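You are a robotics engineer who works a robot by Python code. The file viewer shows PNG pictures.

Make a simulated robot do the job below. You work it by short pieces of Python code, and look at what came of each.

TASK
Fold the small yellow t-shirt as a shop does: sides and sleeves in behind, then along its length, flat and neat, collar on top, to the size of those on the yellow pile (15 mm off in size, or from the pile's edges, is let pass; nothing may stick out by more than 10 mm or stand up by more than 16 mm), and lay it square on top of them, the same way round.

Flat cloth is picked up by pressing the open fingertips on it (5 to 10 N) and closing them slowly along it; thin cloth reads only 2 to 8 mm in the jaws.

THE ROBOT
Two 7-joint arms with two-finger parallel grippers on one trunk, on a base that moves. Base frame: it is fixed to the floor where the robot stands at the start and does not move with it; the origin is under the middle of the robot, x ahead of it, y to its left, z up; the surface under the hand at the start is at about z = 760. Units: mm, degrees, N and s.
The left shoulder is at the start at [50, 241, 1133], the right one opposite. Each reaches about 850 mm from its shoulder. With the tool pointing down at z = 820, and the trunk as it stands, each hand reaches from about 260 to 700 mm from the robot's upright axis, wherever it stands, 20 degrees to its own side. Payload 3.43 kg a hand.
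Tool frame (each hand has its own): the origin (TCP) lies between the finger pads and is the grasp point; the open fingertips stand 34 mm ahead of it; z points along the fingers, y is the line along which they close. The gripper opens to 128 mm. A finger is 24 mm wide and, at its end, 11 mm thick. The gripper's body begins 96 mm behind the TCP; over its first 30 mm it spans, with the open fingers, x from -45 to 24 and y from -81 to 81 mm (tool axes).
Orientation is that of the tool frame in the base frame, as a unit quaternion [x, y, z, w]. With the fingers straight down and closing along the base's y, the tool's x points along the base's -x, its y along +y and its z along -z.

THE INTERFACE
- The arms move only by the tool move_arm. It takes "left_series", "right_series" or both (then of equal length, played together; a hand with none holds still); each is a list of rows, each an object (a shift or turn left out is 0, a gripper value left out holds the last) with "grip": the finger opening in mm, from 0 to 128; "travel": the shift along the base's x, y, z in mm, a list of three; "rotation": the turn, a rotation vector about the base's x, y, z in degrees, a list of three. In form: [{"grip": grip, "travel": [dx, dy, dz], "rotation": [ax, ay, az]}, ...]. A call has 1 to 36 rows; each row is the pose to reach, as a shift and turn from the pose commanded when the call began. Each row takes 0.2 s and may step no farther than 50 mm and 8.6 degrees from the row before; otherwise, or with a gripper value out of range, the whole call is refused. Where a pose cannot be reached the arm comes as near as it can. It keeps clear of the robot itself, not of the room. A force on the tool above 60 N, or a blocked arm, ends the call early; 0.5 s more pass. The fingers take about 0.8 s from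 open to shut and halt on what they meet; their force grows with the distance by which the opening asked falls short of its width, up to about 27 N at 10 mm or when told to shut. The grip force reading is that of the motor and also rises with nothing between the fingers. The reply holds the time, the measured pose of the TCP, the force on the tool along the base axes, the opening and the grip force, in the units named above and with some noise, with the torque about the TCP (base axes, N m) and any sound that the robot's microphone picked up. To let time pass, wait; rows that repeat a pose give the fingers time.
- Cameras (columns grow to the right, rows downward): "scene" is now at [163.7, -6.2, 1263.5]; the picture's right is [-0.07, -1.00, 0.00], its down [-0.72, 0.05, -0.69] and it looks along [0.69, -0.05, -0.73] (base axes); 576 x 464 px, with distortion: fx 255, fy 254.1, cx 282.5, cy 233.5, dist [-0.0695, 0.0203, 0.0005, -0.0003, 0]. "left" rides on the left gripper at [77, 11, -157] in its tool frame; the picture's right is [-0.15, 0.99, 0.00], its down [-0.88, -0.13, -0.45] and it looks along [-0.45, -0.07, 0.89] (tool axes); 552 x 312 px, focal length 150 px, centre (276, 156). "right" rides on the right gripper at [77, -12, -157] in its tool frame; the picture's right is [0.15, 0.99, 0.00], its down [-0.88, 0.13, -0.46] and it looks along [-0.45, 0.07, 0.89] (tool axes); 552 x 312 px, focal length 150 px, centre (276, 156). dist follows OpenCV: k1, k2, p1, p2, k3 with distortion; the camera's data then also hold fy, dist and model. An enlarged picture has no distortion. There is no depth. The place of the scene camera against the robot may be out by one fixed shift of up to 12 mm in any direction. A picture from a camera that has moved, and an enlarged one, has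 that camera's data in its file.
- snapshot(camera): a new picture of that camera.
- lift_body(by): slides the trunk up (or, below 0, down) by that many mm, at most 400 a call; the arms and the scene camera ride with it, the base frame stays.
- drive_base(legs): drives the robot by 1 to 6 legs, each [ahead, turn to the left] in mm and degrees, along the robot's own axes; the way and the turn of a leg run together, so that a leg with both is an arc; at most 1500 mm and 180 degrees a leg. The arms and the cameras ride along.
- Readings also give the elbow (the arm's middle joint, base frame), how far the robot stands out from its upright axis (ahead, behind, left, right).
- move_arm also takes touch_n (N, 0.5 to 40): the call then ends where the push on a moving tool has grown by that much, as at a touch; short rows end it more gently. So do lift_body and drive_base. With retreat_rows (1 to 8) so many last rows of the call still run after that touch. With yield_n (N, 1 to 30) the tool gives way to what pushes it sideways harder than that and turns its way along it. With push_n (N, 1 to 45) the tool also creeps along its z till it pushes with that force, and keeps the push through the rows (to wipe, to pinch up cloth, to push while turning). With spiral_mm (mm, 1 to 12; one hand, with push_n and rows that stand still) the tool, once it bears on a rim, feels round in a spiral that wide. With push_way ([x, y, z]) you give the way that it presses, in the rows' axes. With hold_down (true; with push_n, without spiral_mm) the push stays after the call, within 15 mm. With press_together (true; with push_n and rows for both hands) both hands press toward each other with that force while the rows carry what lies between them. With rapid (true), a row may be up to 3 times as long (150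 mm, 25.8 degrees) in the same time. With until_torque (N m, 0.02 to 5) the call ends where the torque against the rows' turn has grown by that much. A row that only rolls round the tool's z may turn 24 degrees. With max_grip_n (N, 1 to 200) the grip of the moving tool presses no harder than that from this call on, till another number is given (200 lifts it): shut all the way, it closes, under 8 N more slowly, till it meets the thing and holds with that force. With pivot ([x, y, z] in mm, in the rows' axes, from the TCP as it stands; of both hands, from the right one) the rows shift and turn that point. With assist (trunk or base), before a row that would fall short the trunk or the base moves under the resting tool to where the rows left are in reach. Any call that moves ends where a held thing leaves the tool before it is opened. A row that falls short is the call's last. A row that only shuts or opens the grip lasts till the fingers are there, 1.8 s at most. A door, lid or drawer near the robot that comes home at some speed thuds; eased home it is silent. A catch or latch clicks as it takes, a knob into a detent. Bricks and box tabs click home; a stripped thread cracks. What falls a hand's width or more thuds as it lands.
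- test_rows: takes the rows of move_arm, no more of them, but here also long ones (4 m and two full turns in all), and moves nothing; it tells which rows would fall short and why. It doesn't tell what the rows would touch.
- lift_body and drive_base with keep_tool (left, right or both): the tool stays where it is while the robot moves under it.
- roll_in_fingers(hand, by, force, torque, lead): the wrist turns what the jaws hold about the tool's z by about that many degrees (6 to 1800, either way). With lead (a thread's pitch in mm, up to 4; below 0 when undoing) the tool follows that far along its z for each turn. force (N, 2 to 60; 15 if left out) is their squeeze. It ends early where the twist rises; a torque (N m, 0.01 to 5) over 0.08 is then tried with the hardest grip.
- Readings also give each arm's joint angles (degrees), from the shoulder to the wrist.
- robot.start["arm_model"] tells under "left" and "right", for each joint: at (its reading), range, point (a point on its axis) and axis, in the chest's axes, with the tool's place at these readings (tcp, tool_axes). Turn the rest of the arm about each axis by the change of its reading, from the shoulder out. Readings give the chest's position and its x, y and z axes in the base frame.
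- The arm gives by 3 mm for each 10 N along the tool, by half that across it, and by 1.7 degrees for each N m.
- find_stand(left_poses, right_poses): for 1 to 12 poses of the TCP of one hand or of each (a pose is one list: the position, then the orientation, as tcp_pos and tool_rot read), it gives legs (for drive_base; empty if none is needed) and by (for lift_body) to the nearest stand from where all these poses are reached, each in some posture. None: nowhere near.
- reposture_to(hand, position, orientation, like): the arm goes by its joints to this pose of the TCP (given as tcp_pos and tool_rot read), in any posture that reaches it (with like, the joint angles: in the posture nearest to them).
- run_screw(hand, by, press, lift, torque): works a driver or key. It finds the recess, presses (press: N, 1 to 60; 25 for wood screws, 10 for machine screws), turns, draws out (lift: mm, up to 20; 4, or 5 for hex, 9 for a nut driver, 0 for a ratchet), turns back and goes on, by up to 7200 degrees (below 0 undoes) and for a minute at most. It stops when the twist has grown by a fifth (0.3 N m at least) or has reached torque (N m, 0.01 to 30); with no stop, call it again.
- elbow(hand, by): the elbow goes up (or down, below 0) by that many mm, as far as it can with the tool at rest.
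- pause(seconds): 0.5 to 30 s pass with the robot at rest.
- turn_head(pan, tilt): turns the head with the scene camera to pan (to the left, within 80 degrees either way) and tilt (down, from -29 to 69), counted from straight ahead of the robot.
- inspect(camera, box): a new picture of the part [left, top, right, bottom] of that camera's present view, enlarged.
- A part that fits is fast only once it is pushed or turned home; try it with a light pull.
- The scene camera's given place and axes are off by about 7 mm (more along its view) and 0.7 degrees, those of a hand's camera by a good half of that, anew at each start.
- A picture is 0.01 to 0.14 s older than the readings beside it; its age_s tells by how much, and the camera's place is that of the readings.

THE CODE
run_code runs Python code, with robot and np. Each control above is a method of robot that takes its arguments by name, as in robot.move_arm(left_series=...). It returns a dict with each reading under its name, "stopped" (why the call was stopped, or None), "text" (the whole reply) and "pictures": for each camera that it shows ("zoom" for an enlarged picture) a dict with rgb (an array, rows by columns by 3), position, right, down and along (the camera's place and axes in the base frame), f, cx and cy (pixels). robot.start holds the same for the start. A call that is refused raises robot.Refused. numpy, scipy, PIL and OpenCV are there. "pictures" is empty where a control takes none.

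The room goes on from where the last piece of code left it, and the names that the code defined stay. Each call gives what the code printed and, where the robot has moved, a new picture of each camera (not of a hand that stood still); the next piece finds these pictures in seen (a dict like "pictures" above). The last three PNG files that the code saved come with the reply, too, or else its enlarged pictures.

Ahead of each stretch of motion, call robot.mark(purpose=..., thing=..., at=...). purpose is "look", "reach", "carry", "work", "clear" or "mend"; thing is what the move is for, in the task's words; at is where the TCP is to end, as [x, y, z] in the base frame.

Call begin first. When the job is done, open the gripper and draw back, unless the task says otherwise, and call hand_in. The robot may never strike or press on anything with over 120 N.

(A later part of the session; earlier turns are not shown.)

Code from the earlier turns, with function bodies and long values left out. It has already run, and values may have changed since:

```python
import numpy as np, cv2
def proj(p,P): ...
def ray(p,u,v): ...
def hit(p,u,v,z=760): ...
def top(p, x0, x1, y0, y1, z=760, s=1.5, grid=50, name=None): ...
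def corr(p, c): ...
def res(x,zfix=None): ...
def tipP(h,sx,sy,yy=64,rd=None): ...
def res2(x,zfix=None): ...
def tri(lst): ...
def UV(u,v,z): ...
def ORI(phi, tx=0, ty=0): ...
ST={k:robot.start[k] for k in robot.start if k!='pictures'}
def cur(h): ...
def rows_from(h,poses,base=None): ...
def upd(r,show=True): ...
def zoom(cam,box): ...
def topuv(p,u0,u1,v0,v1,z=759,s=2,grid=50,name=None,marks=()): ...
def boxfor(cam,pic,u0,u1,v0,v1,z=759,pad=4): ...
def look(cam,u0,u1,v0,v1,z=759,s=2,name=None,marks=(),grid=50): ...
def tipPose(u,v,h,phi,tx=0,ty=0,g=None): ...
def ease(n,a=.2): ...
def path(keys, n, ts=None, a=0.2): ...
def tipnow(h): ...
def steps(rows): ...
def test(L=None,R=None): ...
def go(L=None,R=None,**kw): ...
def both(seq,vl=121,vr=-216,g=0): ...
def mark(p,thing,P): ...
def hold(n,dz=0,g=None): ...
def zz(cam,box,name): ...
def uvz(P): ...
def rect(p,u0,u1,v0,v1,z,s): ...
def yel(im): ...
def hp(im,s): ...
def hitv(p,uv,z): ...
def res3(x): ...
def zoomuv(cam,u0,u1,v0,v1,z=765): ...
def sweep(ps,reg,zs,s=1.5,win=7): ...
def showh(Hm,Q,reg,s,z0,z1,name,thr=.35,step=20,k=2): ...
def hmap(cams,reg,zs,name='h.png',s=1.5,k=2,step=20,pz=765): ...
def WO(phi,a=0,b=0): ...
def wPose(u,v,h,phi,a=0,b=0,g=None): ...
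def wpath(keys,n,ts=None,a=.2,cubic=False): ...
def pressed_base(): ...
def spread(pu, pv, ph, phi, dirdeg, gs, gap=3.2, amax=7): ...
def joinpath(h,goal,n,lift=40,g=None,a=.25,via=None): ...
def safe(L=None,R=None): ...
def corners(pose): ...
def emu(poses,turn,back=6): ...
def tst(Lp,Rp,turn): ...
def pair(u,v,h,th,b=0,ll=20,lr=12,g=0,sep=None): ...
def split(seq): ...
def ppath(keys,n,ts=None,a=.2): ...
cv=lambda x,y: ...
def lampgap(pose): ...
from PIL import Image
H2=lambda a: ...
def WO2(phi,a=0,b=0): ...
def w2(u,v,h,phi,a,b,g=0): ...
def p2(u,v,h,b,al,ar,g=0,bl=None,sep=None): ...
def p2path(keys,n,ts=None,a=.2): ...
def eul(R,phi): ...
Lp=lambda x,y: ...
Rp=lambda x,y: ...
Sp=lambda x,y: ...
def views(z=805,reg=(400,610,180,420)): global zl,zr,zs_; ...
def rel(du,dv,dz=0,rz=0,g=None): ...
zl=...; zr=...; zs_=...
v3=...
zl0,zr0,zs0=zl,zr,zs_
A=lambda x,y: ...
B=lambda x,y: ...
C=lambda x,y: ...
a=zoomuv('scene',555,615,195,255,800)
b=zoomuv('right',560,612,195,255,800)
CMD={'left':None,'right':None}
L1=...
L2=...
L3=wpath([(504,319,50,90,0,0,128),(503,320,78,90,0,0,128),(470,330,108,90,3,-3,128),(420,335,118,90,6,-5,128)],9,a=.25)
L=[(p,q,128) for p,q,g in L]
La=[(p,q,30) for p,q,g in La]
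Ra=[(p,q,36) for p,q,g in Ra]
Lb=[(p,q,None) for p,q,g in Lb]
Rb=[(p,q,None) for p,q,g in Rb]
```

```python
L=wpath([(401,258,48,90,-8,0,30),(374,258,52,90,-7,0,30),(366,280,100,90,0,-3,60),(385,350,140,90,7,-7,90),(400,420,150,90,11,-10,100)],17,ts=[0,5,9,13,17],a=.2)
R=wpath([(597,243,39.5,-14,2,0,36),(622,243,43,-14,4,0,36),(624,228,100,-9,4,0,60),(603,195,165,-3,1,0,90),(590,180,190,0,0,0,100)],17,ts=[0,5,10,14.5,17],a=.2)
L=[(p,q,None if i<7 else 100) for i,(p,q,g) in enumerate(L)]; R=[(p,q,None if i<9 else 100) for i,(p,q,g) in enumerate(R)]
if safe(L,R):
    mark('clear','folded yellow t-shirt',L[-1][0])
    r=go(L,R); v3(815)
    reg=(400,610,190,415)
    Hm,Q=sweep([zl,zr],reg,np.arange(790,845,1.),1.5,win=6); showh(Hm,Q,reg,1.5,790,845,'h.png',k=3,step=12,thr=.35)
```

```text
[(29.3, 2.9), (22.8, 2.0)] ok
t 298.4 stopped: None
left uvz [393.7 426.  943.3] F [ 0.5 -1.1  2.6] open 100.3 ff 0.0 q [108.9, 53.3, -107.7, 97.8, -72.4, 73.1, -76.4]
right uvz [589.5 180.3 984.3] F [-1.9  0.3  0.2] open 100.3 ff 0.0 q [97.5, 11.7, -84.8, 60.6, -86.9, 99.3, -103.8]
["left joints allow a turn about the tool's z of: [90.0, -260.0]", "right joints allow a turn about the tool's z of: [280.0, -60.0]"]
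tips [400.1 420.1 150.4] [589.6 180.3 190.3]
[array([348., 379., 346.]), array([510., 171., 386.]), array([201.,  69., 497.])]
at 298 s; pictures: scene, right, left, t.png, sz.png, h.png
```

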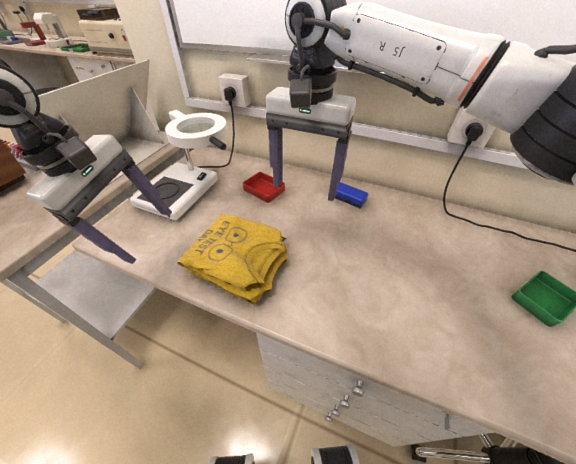

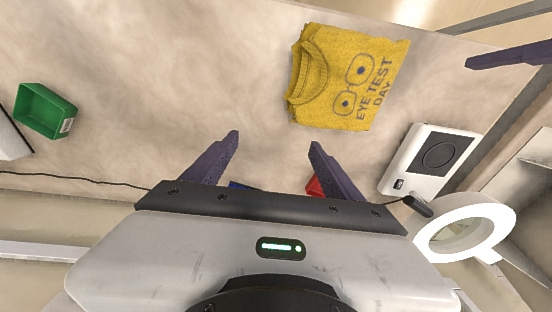

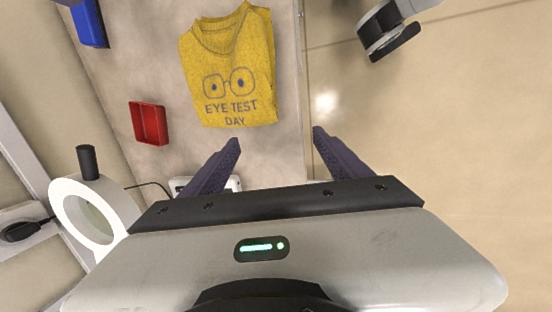

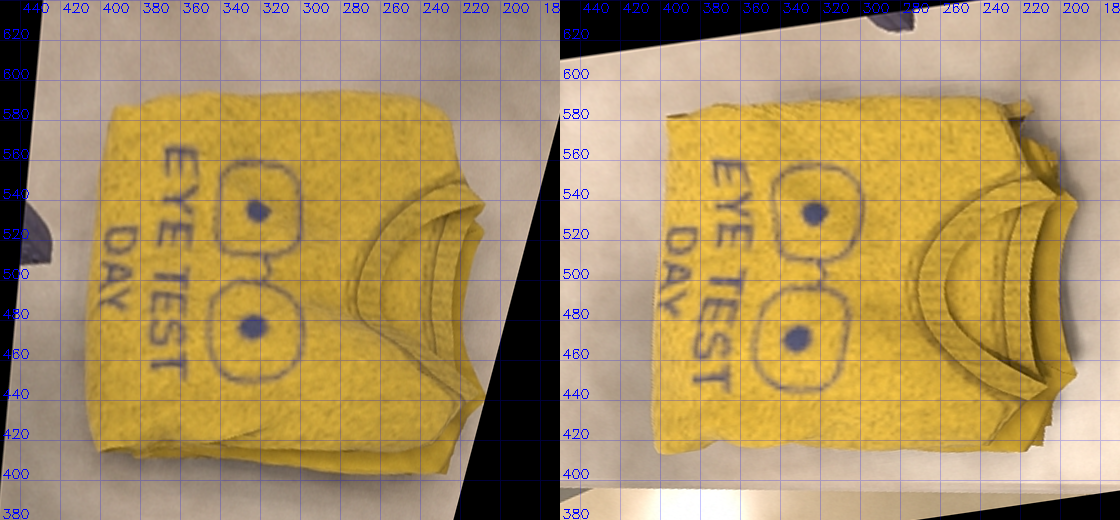

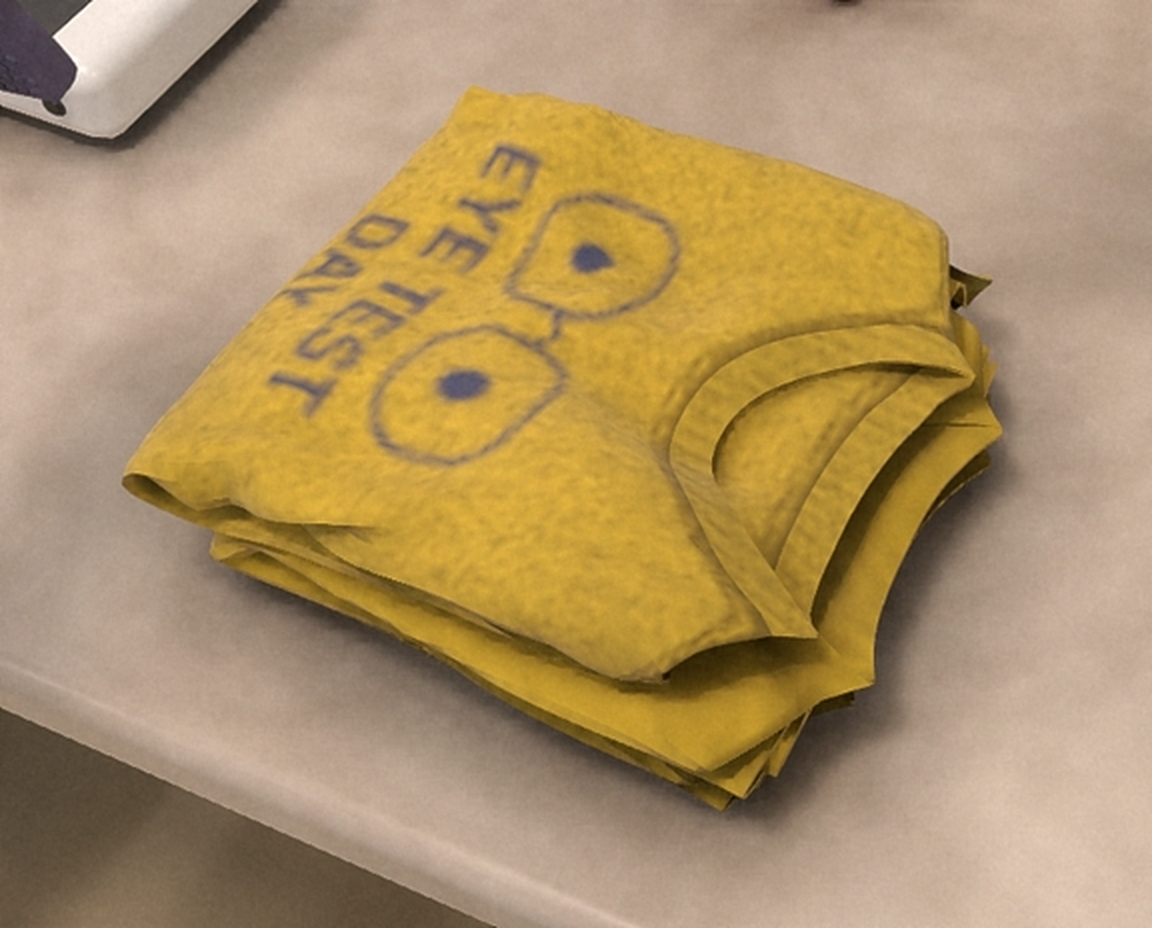

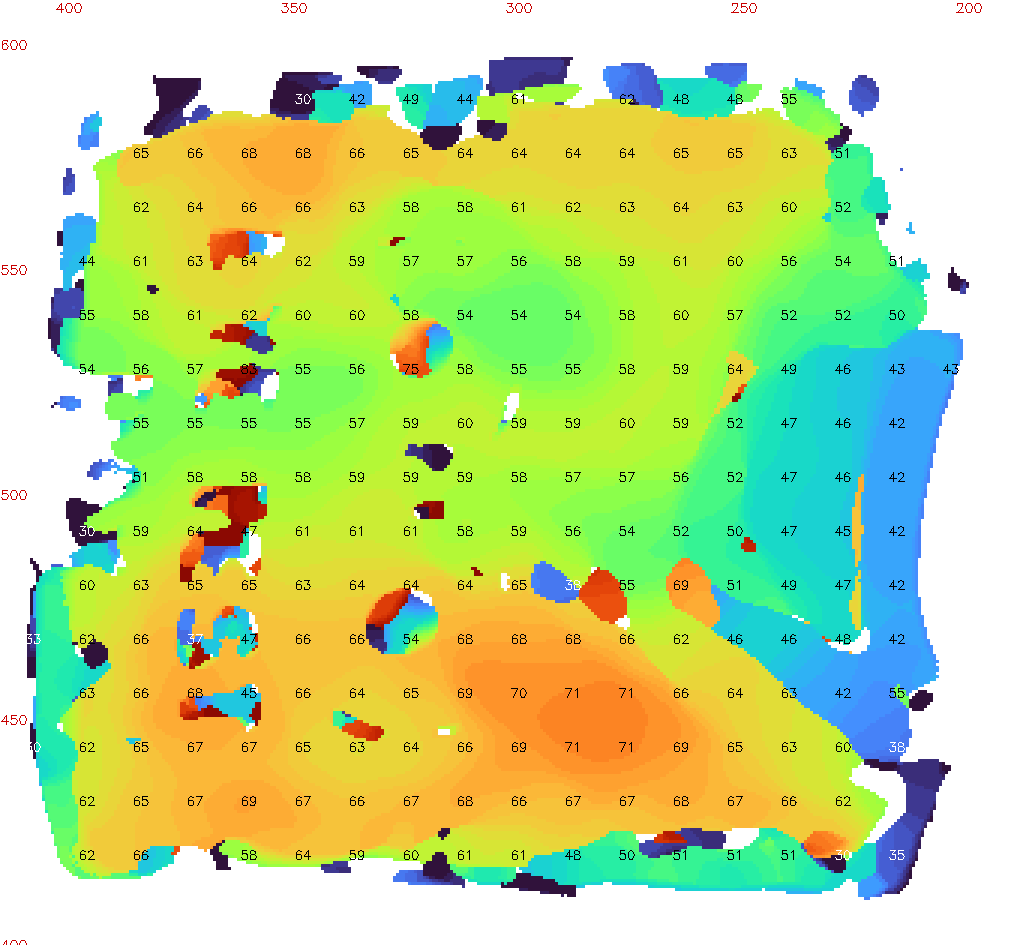

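```python
L1=wpath([(400,420,150,90,11,-10,100),(435,330,120,90,4,-4,50),(451,286,88,90,0,0,16),(452,283,51,90,0,0,16)],12,a=.22)
L2=wpath([(452,283,51,90,0,0,16),(451,286,88,90,0,0,16),(430,340,128,90,5,-5,60),(400,420,150,90,11,-10,100)],12,a=.22)
L1=[(p,q,16) for p,q,g in L1]; L2=[(p,q,16 if i<4 else 100) for i,(p,q,g) in enumerate(L2)]
if safe(L1+L2,None):
    mark('work','smooth the folded yellow t-shirt',L1[-1][0]); r=go(L1,None)
    mark('clear','folded yellow t-shirt',L2[-1][0]); r=go(L2,None); v3(815)
    reg=(400,610,190,415)
    Hm,Q=sweep([zl,zr],reg,np.arange(790,845,1.),1.5,win=6); showh(Hm,Q,reg,1.5,790,845,'h.png',k=3,step=12,thr=.35)
    from scipy.ndimage import median_filter
    Hf=median_filter(Hm,21)-760; i0,i1=int((610-584)*1.5),int((610-424)*1.5); j0,j1=int((415-392)*1.5),int((415-232)*1.5)
    print(np.percentile(Hf[i0:i1,j0:j1],[5,25,50,75,95,99.5]))
```

```text
[(25.2, 2.7)] ok
t 301.1 stopped: None
left uvz [451.8 283.6 845.7] F [-0.3  1.1  3.7] open 16.3 ff 0.1 q [100.3, 19.9, -112.7, 88.0, -79.2, 71.6, -52.2]
right uvz [589.7 180.4 983.8] F [-2.4  1.   0.3] open 100.3 ff 0.1 q [97.5, 11.7, -84.8, 60.5, -86.9, 99.3, -103.8]
["left joints allow a turn about the tool's z of: [120.0, -240.0]"]
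tips [451.8 283.7  51.7] [589.7 180.4 189.8]
t 304.0 stopped: None
left uvz [392.9 426.7 943.5] F [-0.2 -0.9  2. ] open 99.9 ff 0.1 q [108.6, 53.5, -107.1, 97.9, -72.7, 73.5, -76.1]
right uvz [589.7 180.4 983.9] F [-1.8  0.9  1.5] open 100.3 ff 0.0 q [97.5, 11.7, -84.8, 60.5, -86.9, 99.3, -103.8]
["left joints allow a turn about the tool's z of: [90.0, -260.0]"]
tips [399.3 420.9 150.6] [589.7 180.4 189.9]
[array([348., 380., 347.]), array([510., 172., 386.]), array([201.,  69., 497.])]
[49. 57. 60. 63. 66. 68.]
at 304 s; pictures: scene, t.png, sz.png, h.png
```

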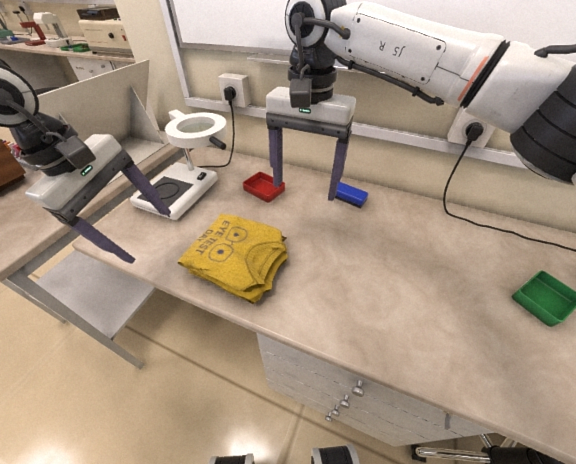

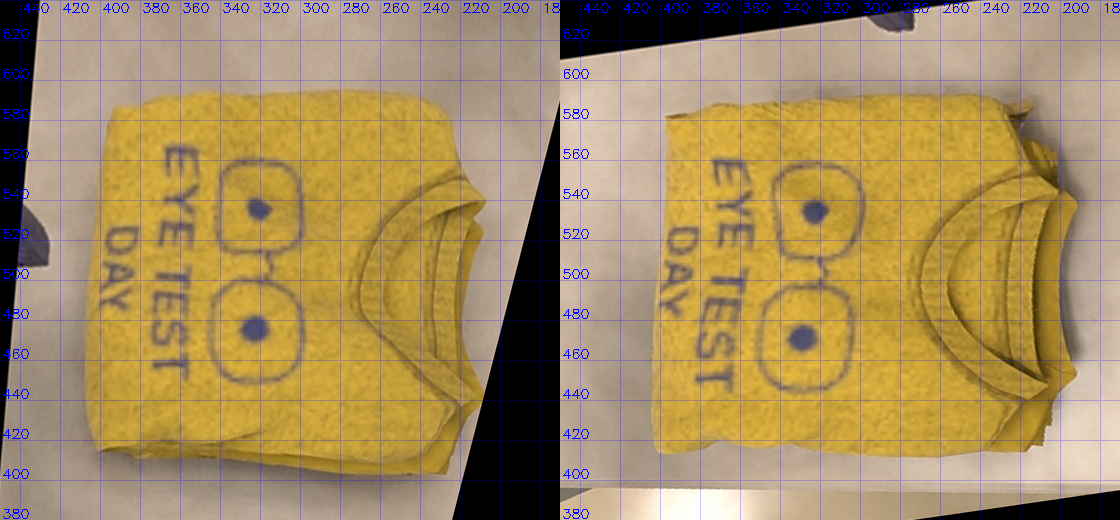

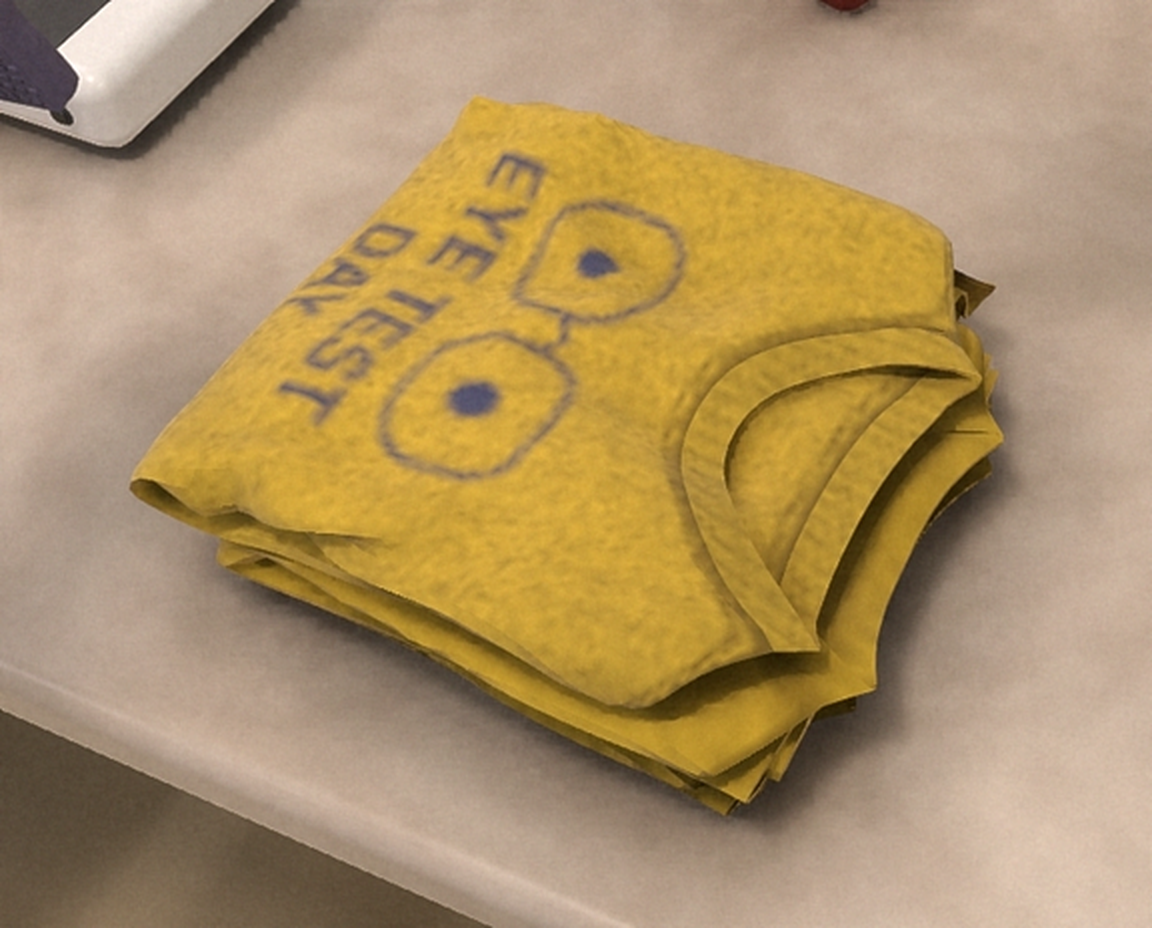

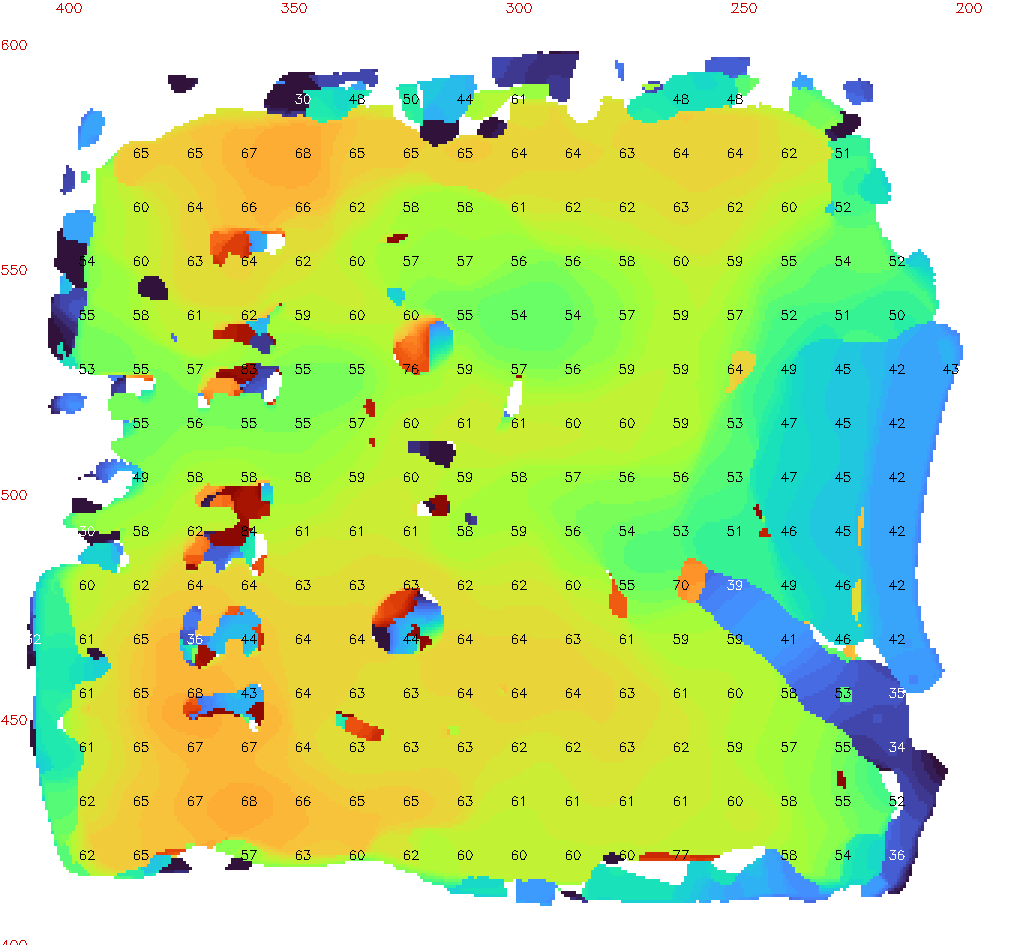

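```python
Image.fromarray(np.vstack([zl['rgb'],zr['rgb']])).resize((1104,1248),Image.LANCZOS).save('zlr.png')
# pile's shift from its features in the scene camera (heights known from before)
for n,px,h in (('pile near neck',(876,688),31),('pile far neck',(1003,438),29.5),('pile near fold corner',(218,563),20.4),('own near neck',(819,651),50),('own far neck',(982,377),49),('own near fold corner',(131,485),52),('own far fold corner',(474,97),58),('hem corner',(996,286),42)):
    print(n,uvz(hit(zs_,px[0]/2,px[1]/2,760+h)).round(1))
for n,px,h in (('pile near neck before',(902,657),31),('pile far neck before',(1015,406),29.5),('pile near fold corner before',(232,551),20.4)):
    print(n,uvz(hit(zs0,px[0]/2,px[1]/2,760+h)).round(1))
print(ST['left_opening'],ST['right_opening'])
```

```text
pile near neck [446.4 195.1  31. ]
pile far neck [538.1 195.1  29.5]
pile near fold corner [417.1 388.3  20.4]
own near neck [440.7 208.   50. ]
own far neck [542.3 203.7  49. ]
own near fold corner [414.8 405.1  52. ]
own far fold corner [581.2 397.7  58. ]
hem corner [582.8 215.4  42. ]
pile near neck before [456.3 191.4  31. ]
pile far neck before [548.1 195.   29.5]
pile near fold corner before [420.9 384.2  20.4]
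99.9 100.3
at 304 s; pictures: zlr.png
```

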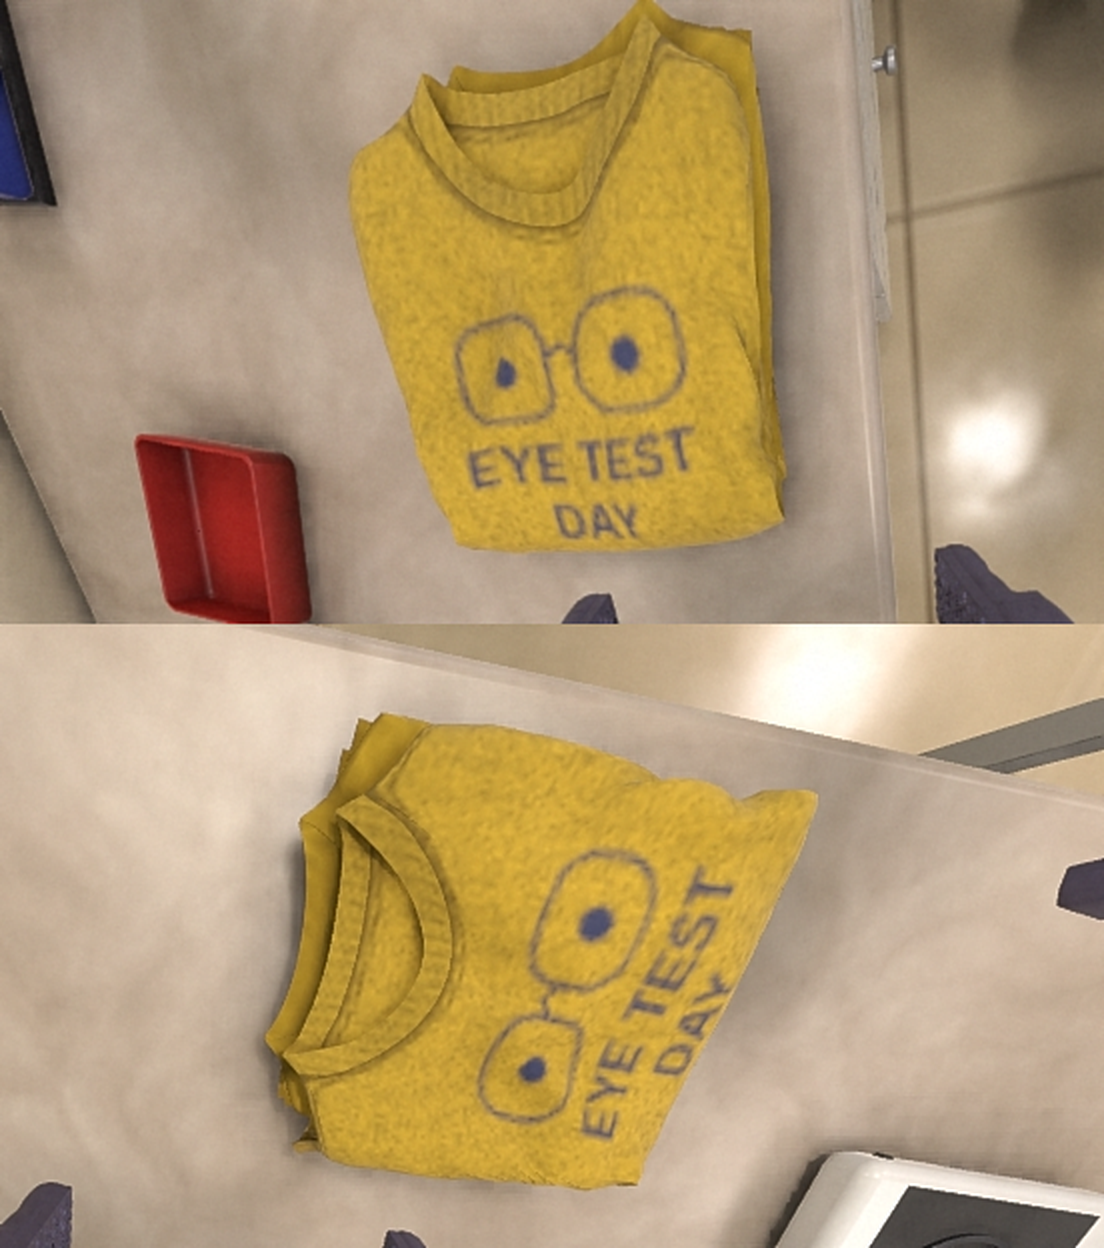

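```python
R1=wpath([(589.7,180.4,189.9,0,0,0,100),(545,205,135,-45,0,8,90),(499,229,82,-86,0,14,85),(495,232,47.2,-91,0,15,85)],18,ts=[0,7,13.5,18],a=.18)
R1=[(p,q,85) for p,q,g in R1]
R2=wpath([(495,232,47.2,-91,0,15,85),(488,222,47.0,-89,0,15,85)],7,a=.3); R2=[(p,q,None) for p,q,g in R2]
if safe(None,R1+R2):
    mark('reach','collar of the folded yellow t-shirt',R1[-1][0]); r=go(None,R1)
    mark('work','square the folded yellow t-shirt on the pile',R2[-1][0]); r=go(None,R2)
    v3(812)
```

```text
[(15.5, 9.4)] ok
at 304 s; pictures: scene
```

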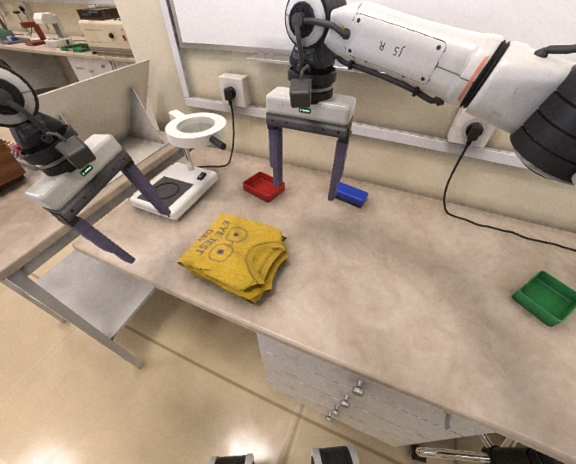

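```python
R1=wpath([(589.7,180.4,189.9,0,0,0,100),(545,205,135,-45,0,8,90),(499,229,82,-86,0,14,85),(495,232,47.2,-91,0,15,85)],21,ts=[0,7,13.5,18],a=.18)
R1=[(p,q,85) for p,q,g in R1]
if safe(None,R1+R2):
    mark('reach','collar of the folded yellow t-shirt',R1[-1][0]); r=go(None,R1)
    mark('work','square the folded yellow t-shirt on the pile',R2[-1][0]); r=go(None,R2)
    v3(812)
```

```text
[(13.3, 8.2)] ok
t 308.5 stopped: None
left uvz [393.1 426.2 943.4] F [-0.2 -1.   2.4] open 99.9 ff 0.2 q [108.7, 53.4, -107.2, 97.9, -72.7, 73.6, -76.0]
right uvz [495.1 223.4 840.2] F [ 0.7 -2.   3.5] open 85.1 ff 0.1 q [80.3, 18.5, -88.0, 88.2, -101.1, 73.7, 7.5]
["right joints allow a turn about the tool's z of: [170.0, -180.0]"]
tips [399.4 420.5 150.5] [495.2 232.2  47.4]
t 310.0 stopped: None
left uvz [393.1 426.2 943.4] F [-0.3 -1.   2.4] open 99.9 ff 0.2 q [108.7, 53.4, -107.2, 97.9, -72.7, 73.6, -76.0]
right uvz [488.1 214.  840. ] F [-0.2  0.  -0.1] open 85.1 ff 0.1 q [80.2, 20.3, -88.1, 91.4, -101.3, 73.6, 7.3]
["right joints allow a turn about the tool's z of: [170.0, -180.0]"]
tips [399.4 420.5 150.5] [488.1 223.   47.2]
[array([348., 379., 347.]), array([478., 248., 257.]), array([201.,  69., 497.])]
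at 310 s; pictures: scene, right, t.png, sz.png
```

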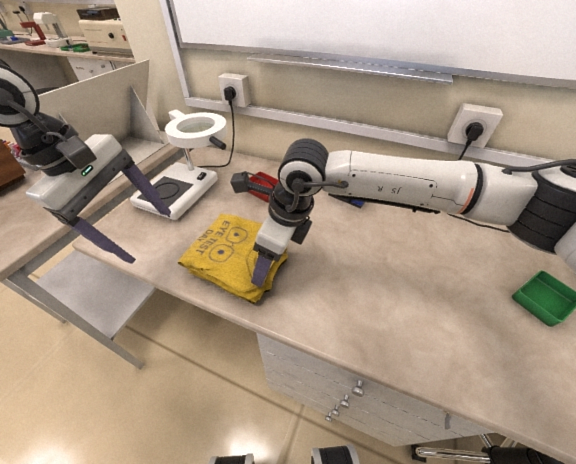

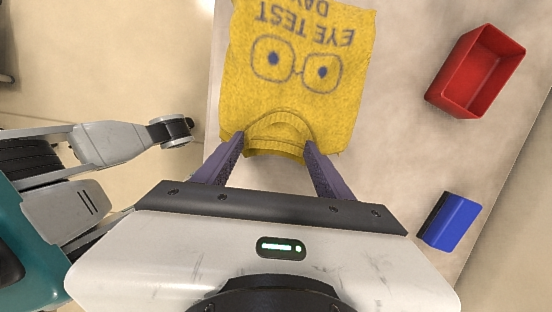

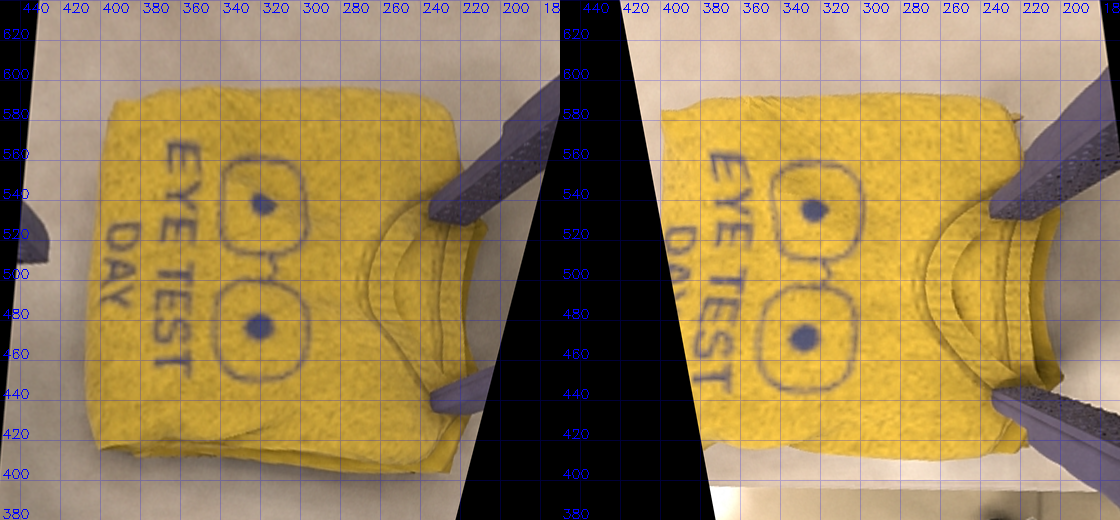

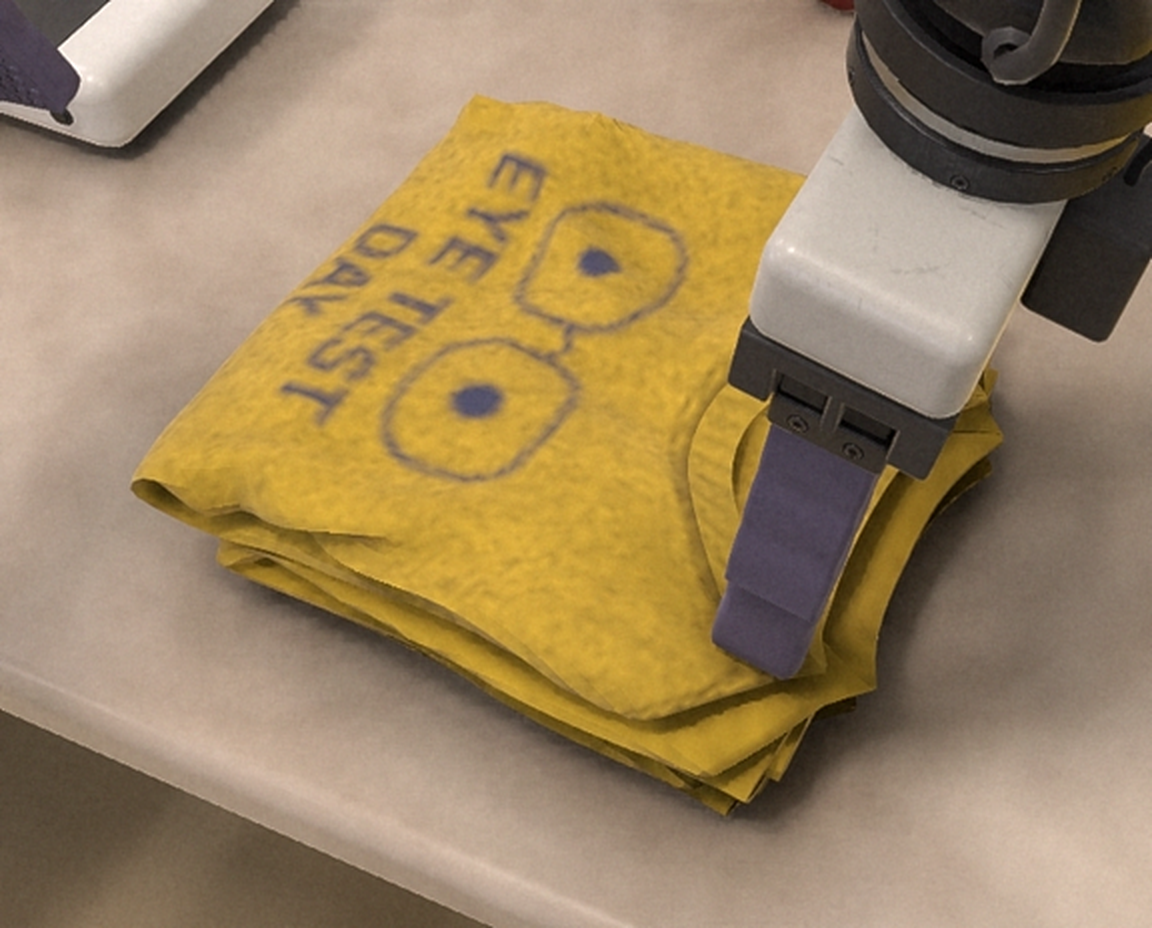

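```python
S=[0,0,0,.08,.25,.5,.75,.92,1]
mark('work','square the folded yellow t-shirt on the pile',UV(482,206,838))
r=upd(robot.move_arm(right_series=[rel(-6*s,-9*s) for s in S],push_n=4)); CMD['right']=None
print(tipnow('right').round(1),ST['right_contact_force'],r['stopped']); v3(812)
```

```text
t 312.0 stopped: None
left uvz [393.  426.3 943.4] F [-0.3 -1.   2.4] open 99.9 ff 0.0 q [108.7, 53.4, -107.2, 97.9, -72.7, 73.6, -76.0]
right uvz [483.3 207.4 838.3] F [1.8 1.8 5.7] open 84.7 ff 0.0 q [79.8, 21.7, -88.2, 93.9, -102.1, 73.2, 8.7]
[483.3 216.6  45.6] [1.4, 2.1, 5.7] None
[array([348., 379., 347.]), array([473., 240., 256.]), array([201.,  69., 497.])]
at 312 s; pictures: scene, right, t.png, sz.png
```

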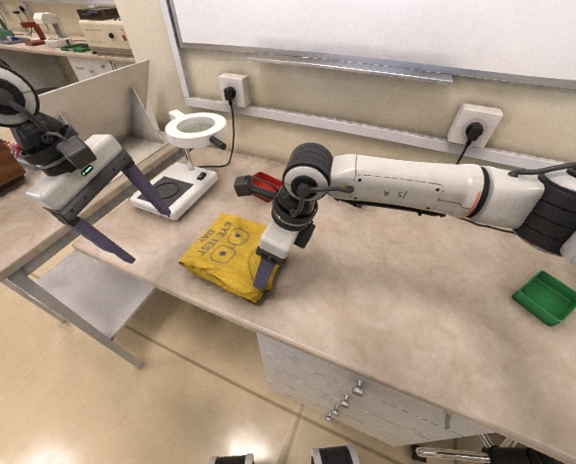

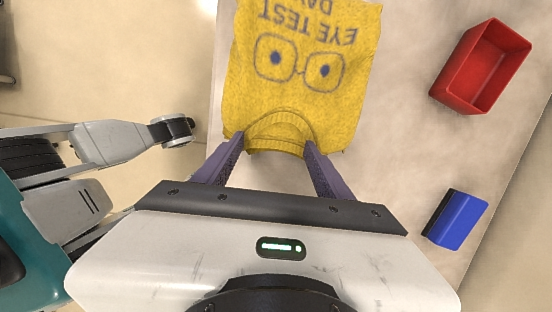

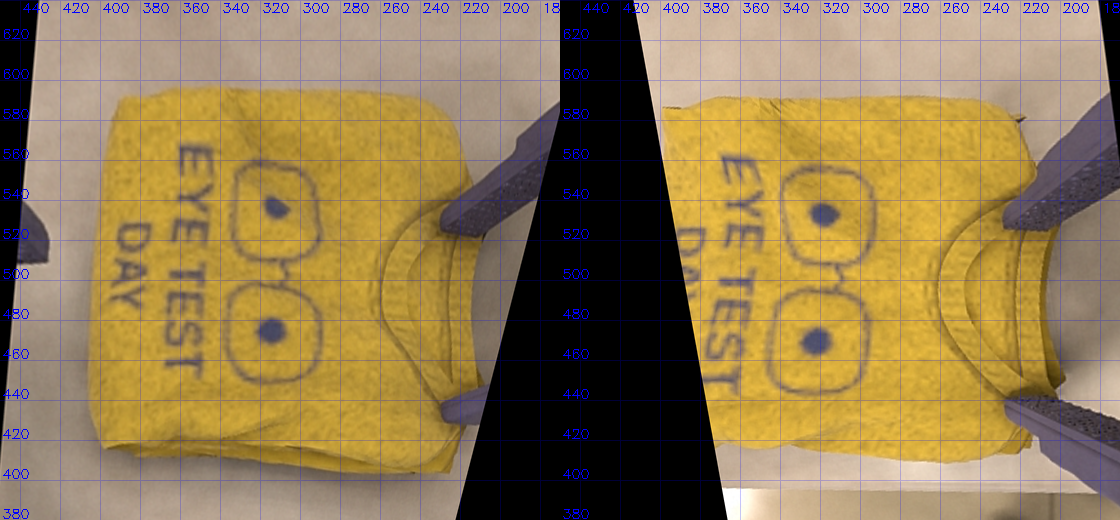

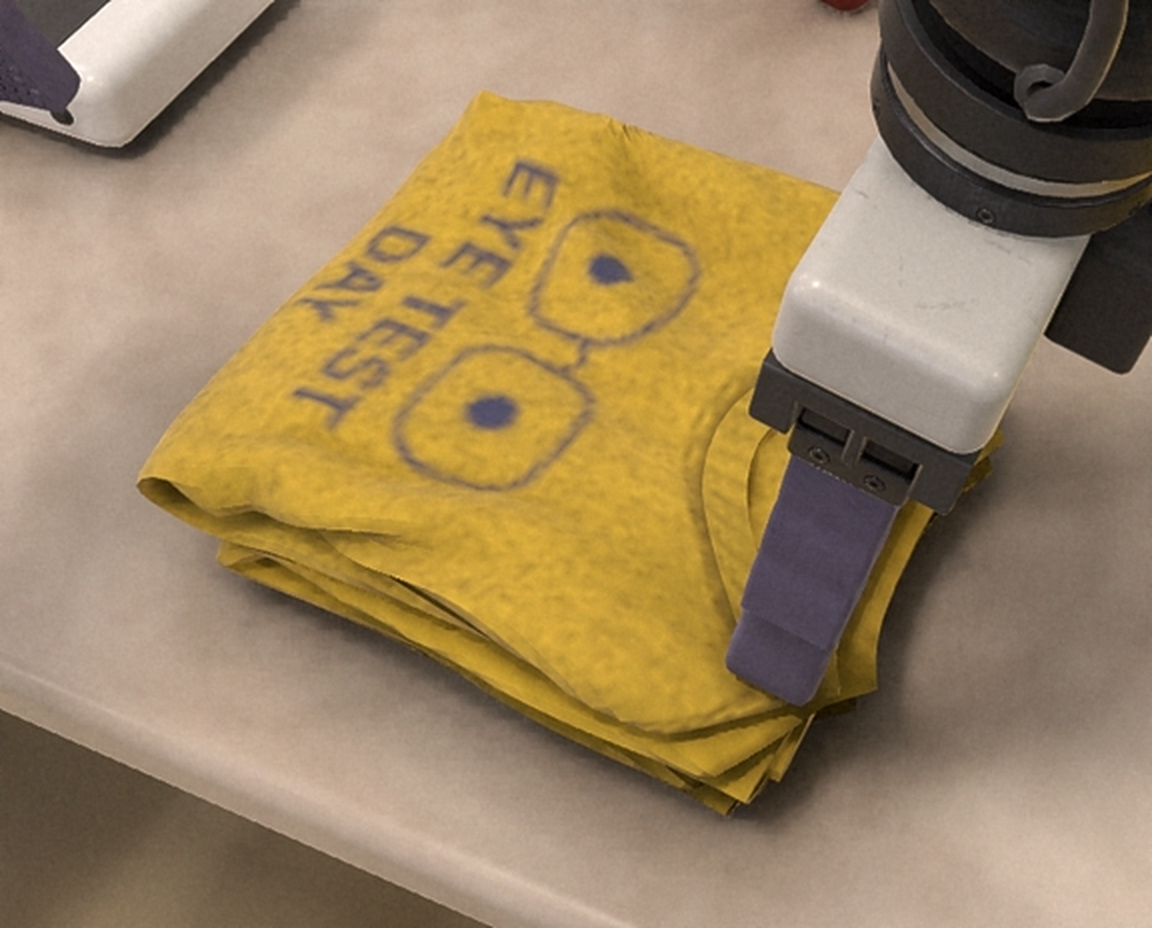

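```python
R=wpath([(483.3,216.6,45.6,-89,0,15,85),(483.5,215,75,-89,0,15,85),(495,185,135,-90,0,18,95),(503,160,175,-90,0,21,100)],10,a=.22)
R=[(p,q,None if i<3 else 100) for i,(p,q,g) in enumerate(R)]
if safe(None,R):
    mark('clear','folded yellow t-shirt',R[-1][0]); r=go(None,R); v3(815)
    reg=(395,610,185,415)
    Hm,Q=sweep([zl,zr],reg,np.arange(790,845,1.),1.5,win=6); showh(Hm,Q,reg,1.5,790,845,'h.png',k=3,step=12,thr=.35)
    Hf=median_filter(Hm,21)-760; i0,i1=int((610-582)*1.5),int((610-422)*1.5); j0,j1=int((415-390)*1.5),int((415-228)*1.5)
    print(np.percentile(Hf[i0:i1,j0:j1],[5,25,50,75,95,99.5]))
```

```text
[(19.5, 1.1)] ok
t 318.0 stopped: None
left uvz [393.1 426.4 943.3] F [-0.2 -0.9  2.4] open 99.9 ff 0.1 q [108.7, 53.4, -107.2, 97.9, -72.7, 73.6, -76.0]
right uvz [501.7 145.9 963.8] F [-1.   0.7 -1.1] open 100.3 ff 0.1 q [88.6, 35.8, -77.7, 105.9, -90.5, 81.2, 6.4]
["right joints allow a turn about the tool's z of: [160.0, -170.0]"]
tips [399.5 420.7 150.4] [501.8 157.7 171.9]
[array([348., 379., 347.]), array([492., 164., 383.]), array([201.,  69., 497.])]
[50. 57. 60. 64. 67. 69.]
at 318 s; pictures: scene, right, t.png, sz.png, h.png
```

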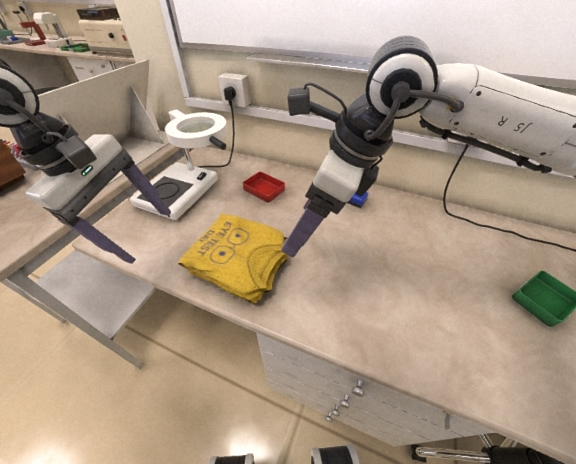

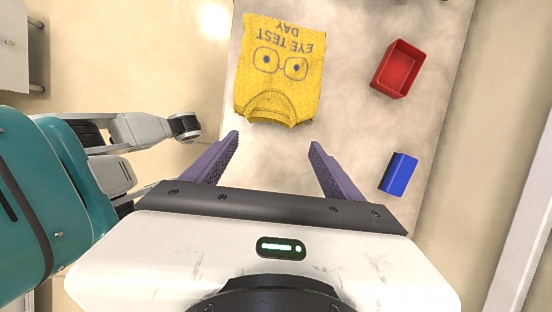

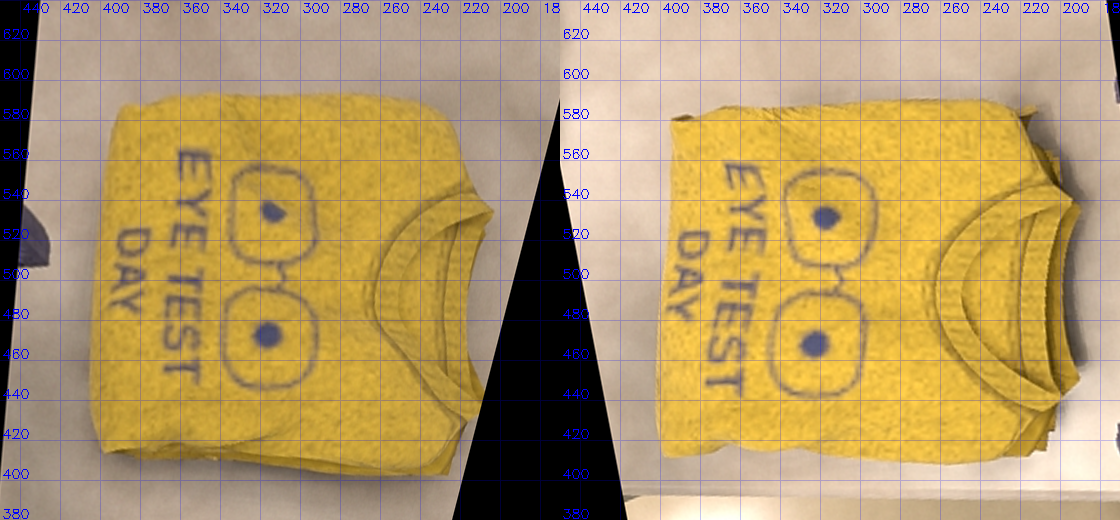

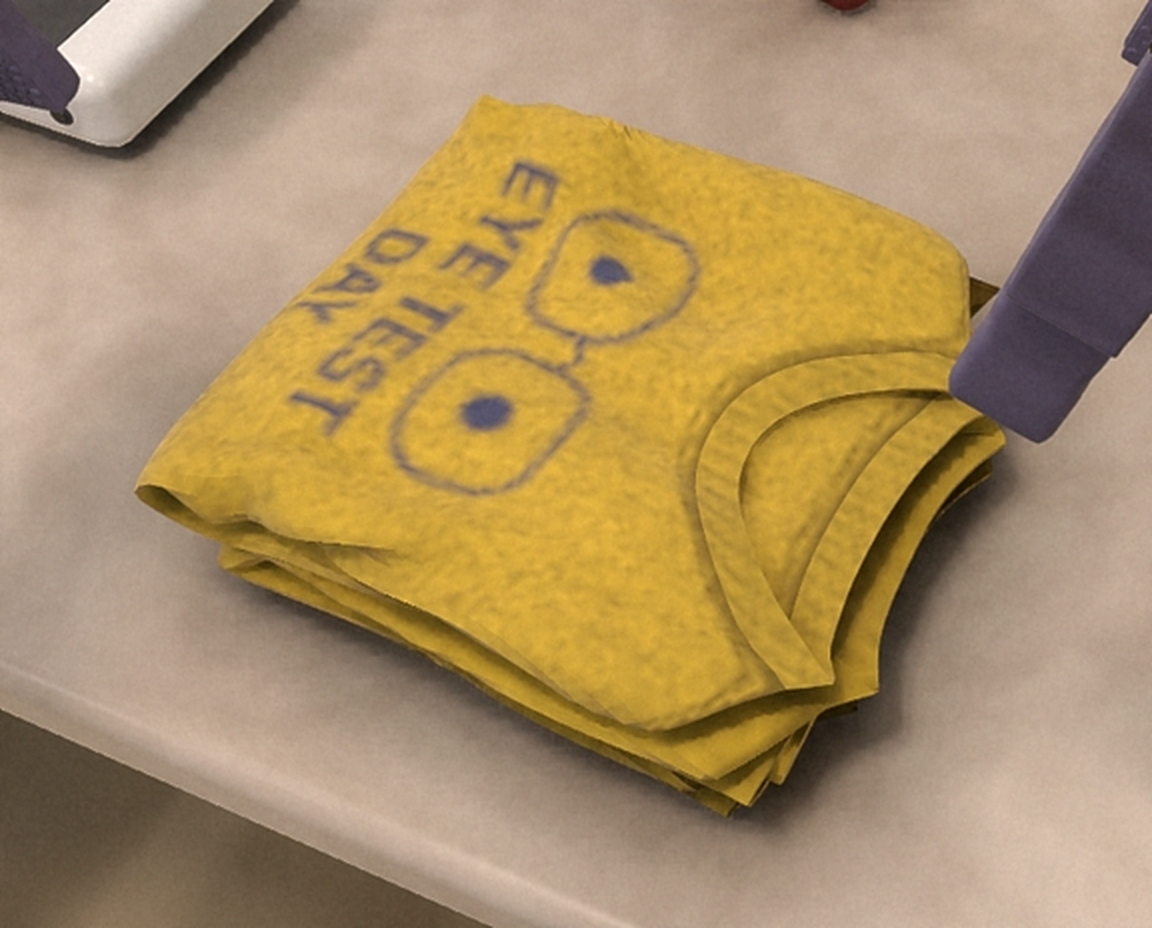

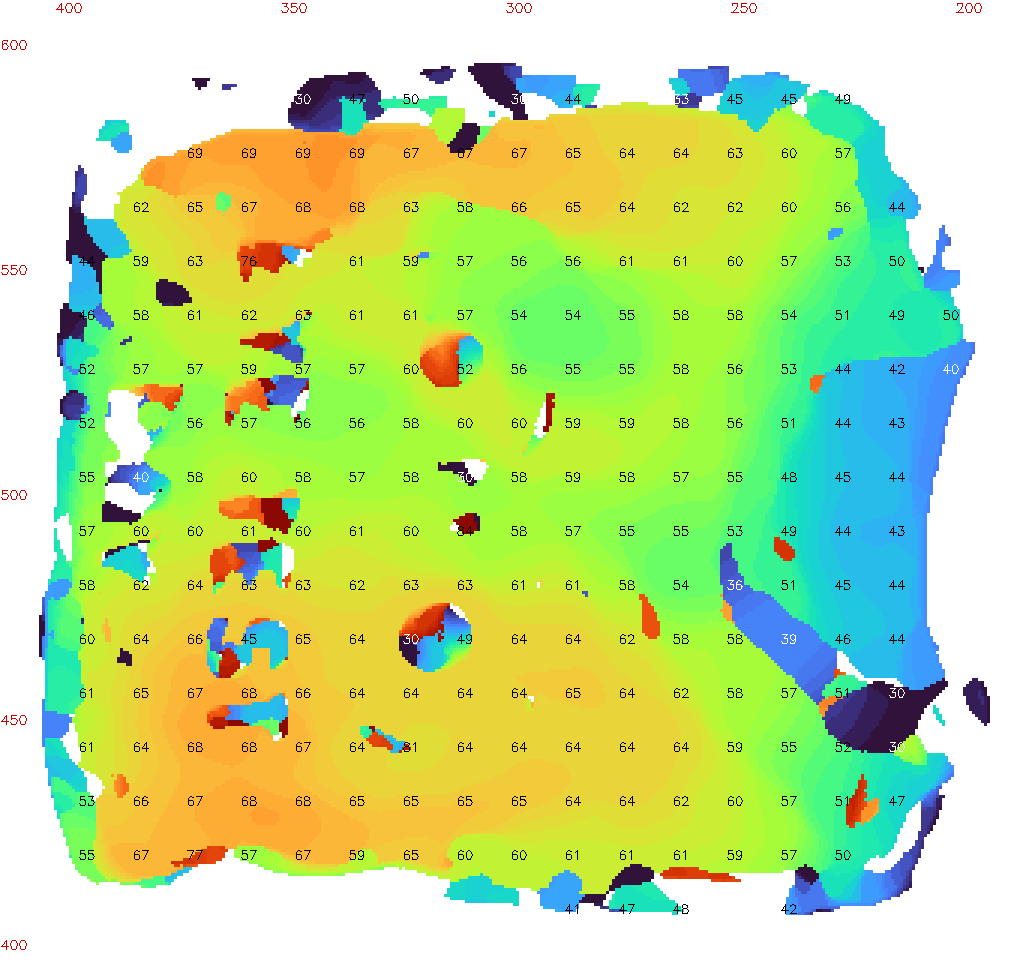

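Request:
hand_in()

```text
Handed in.
```

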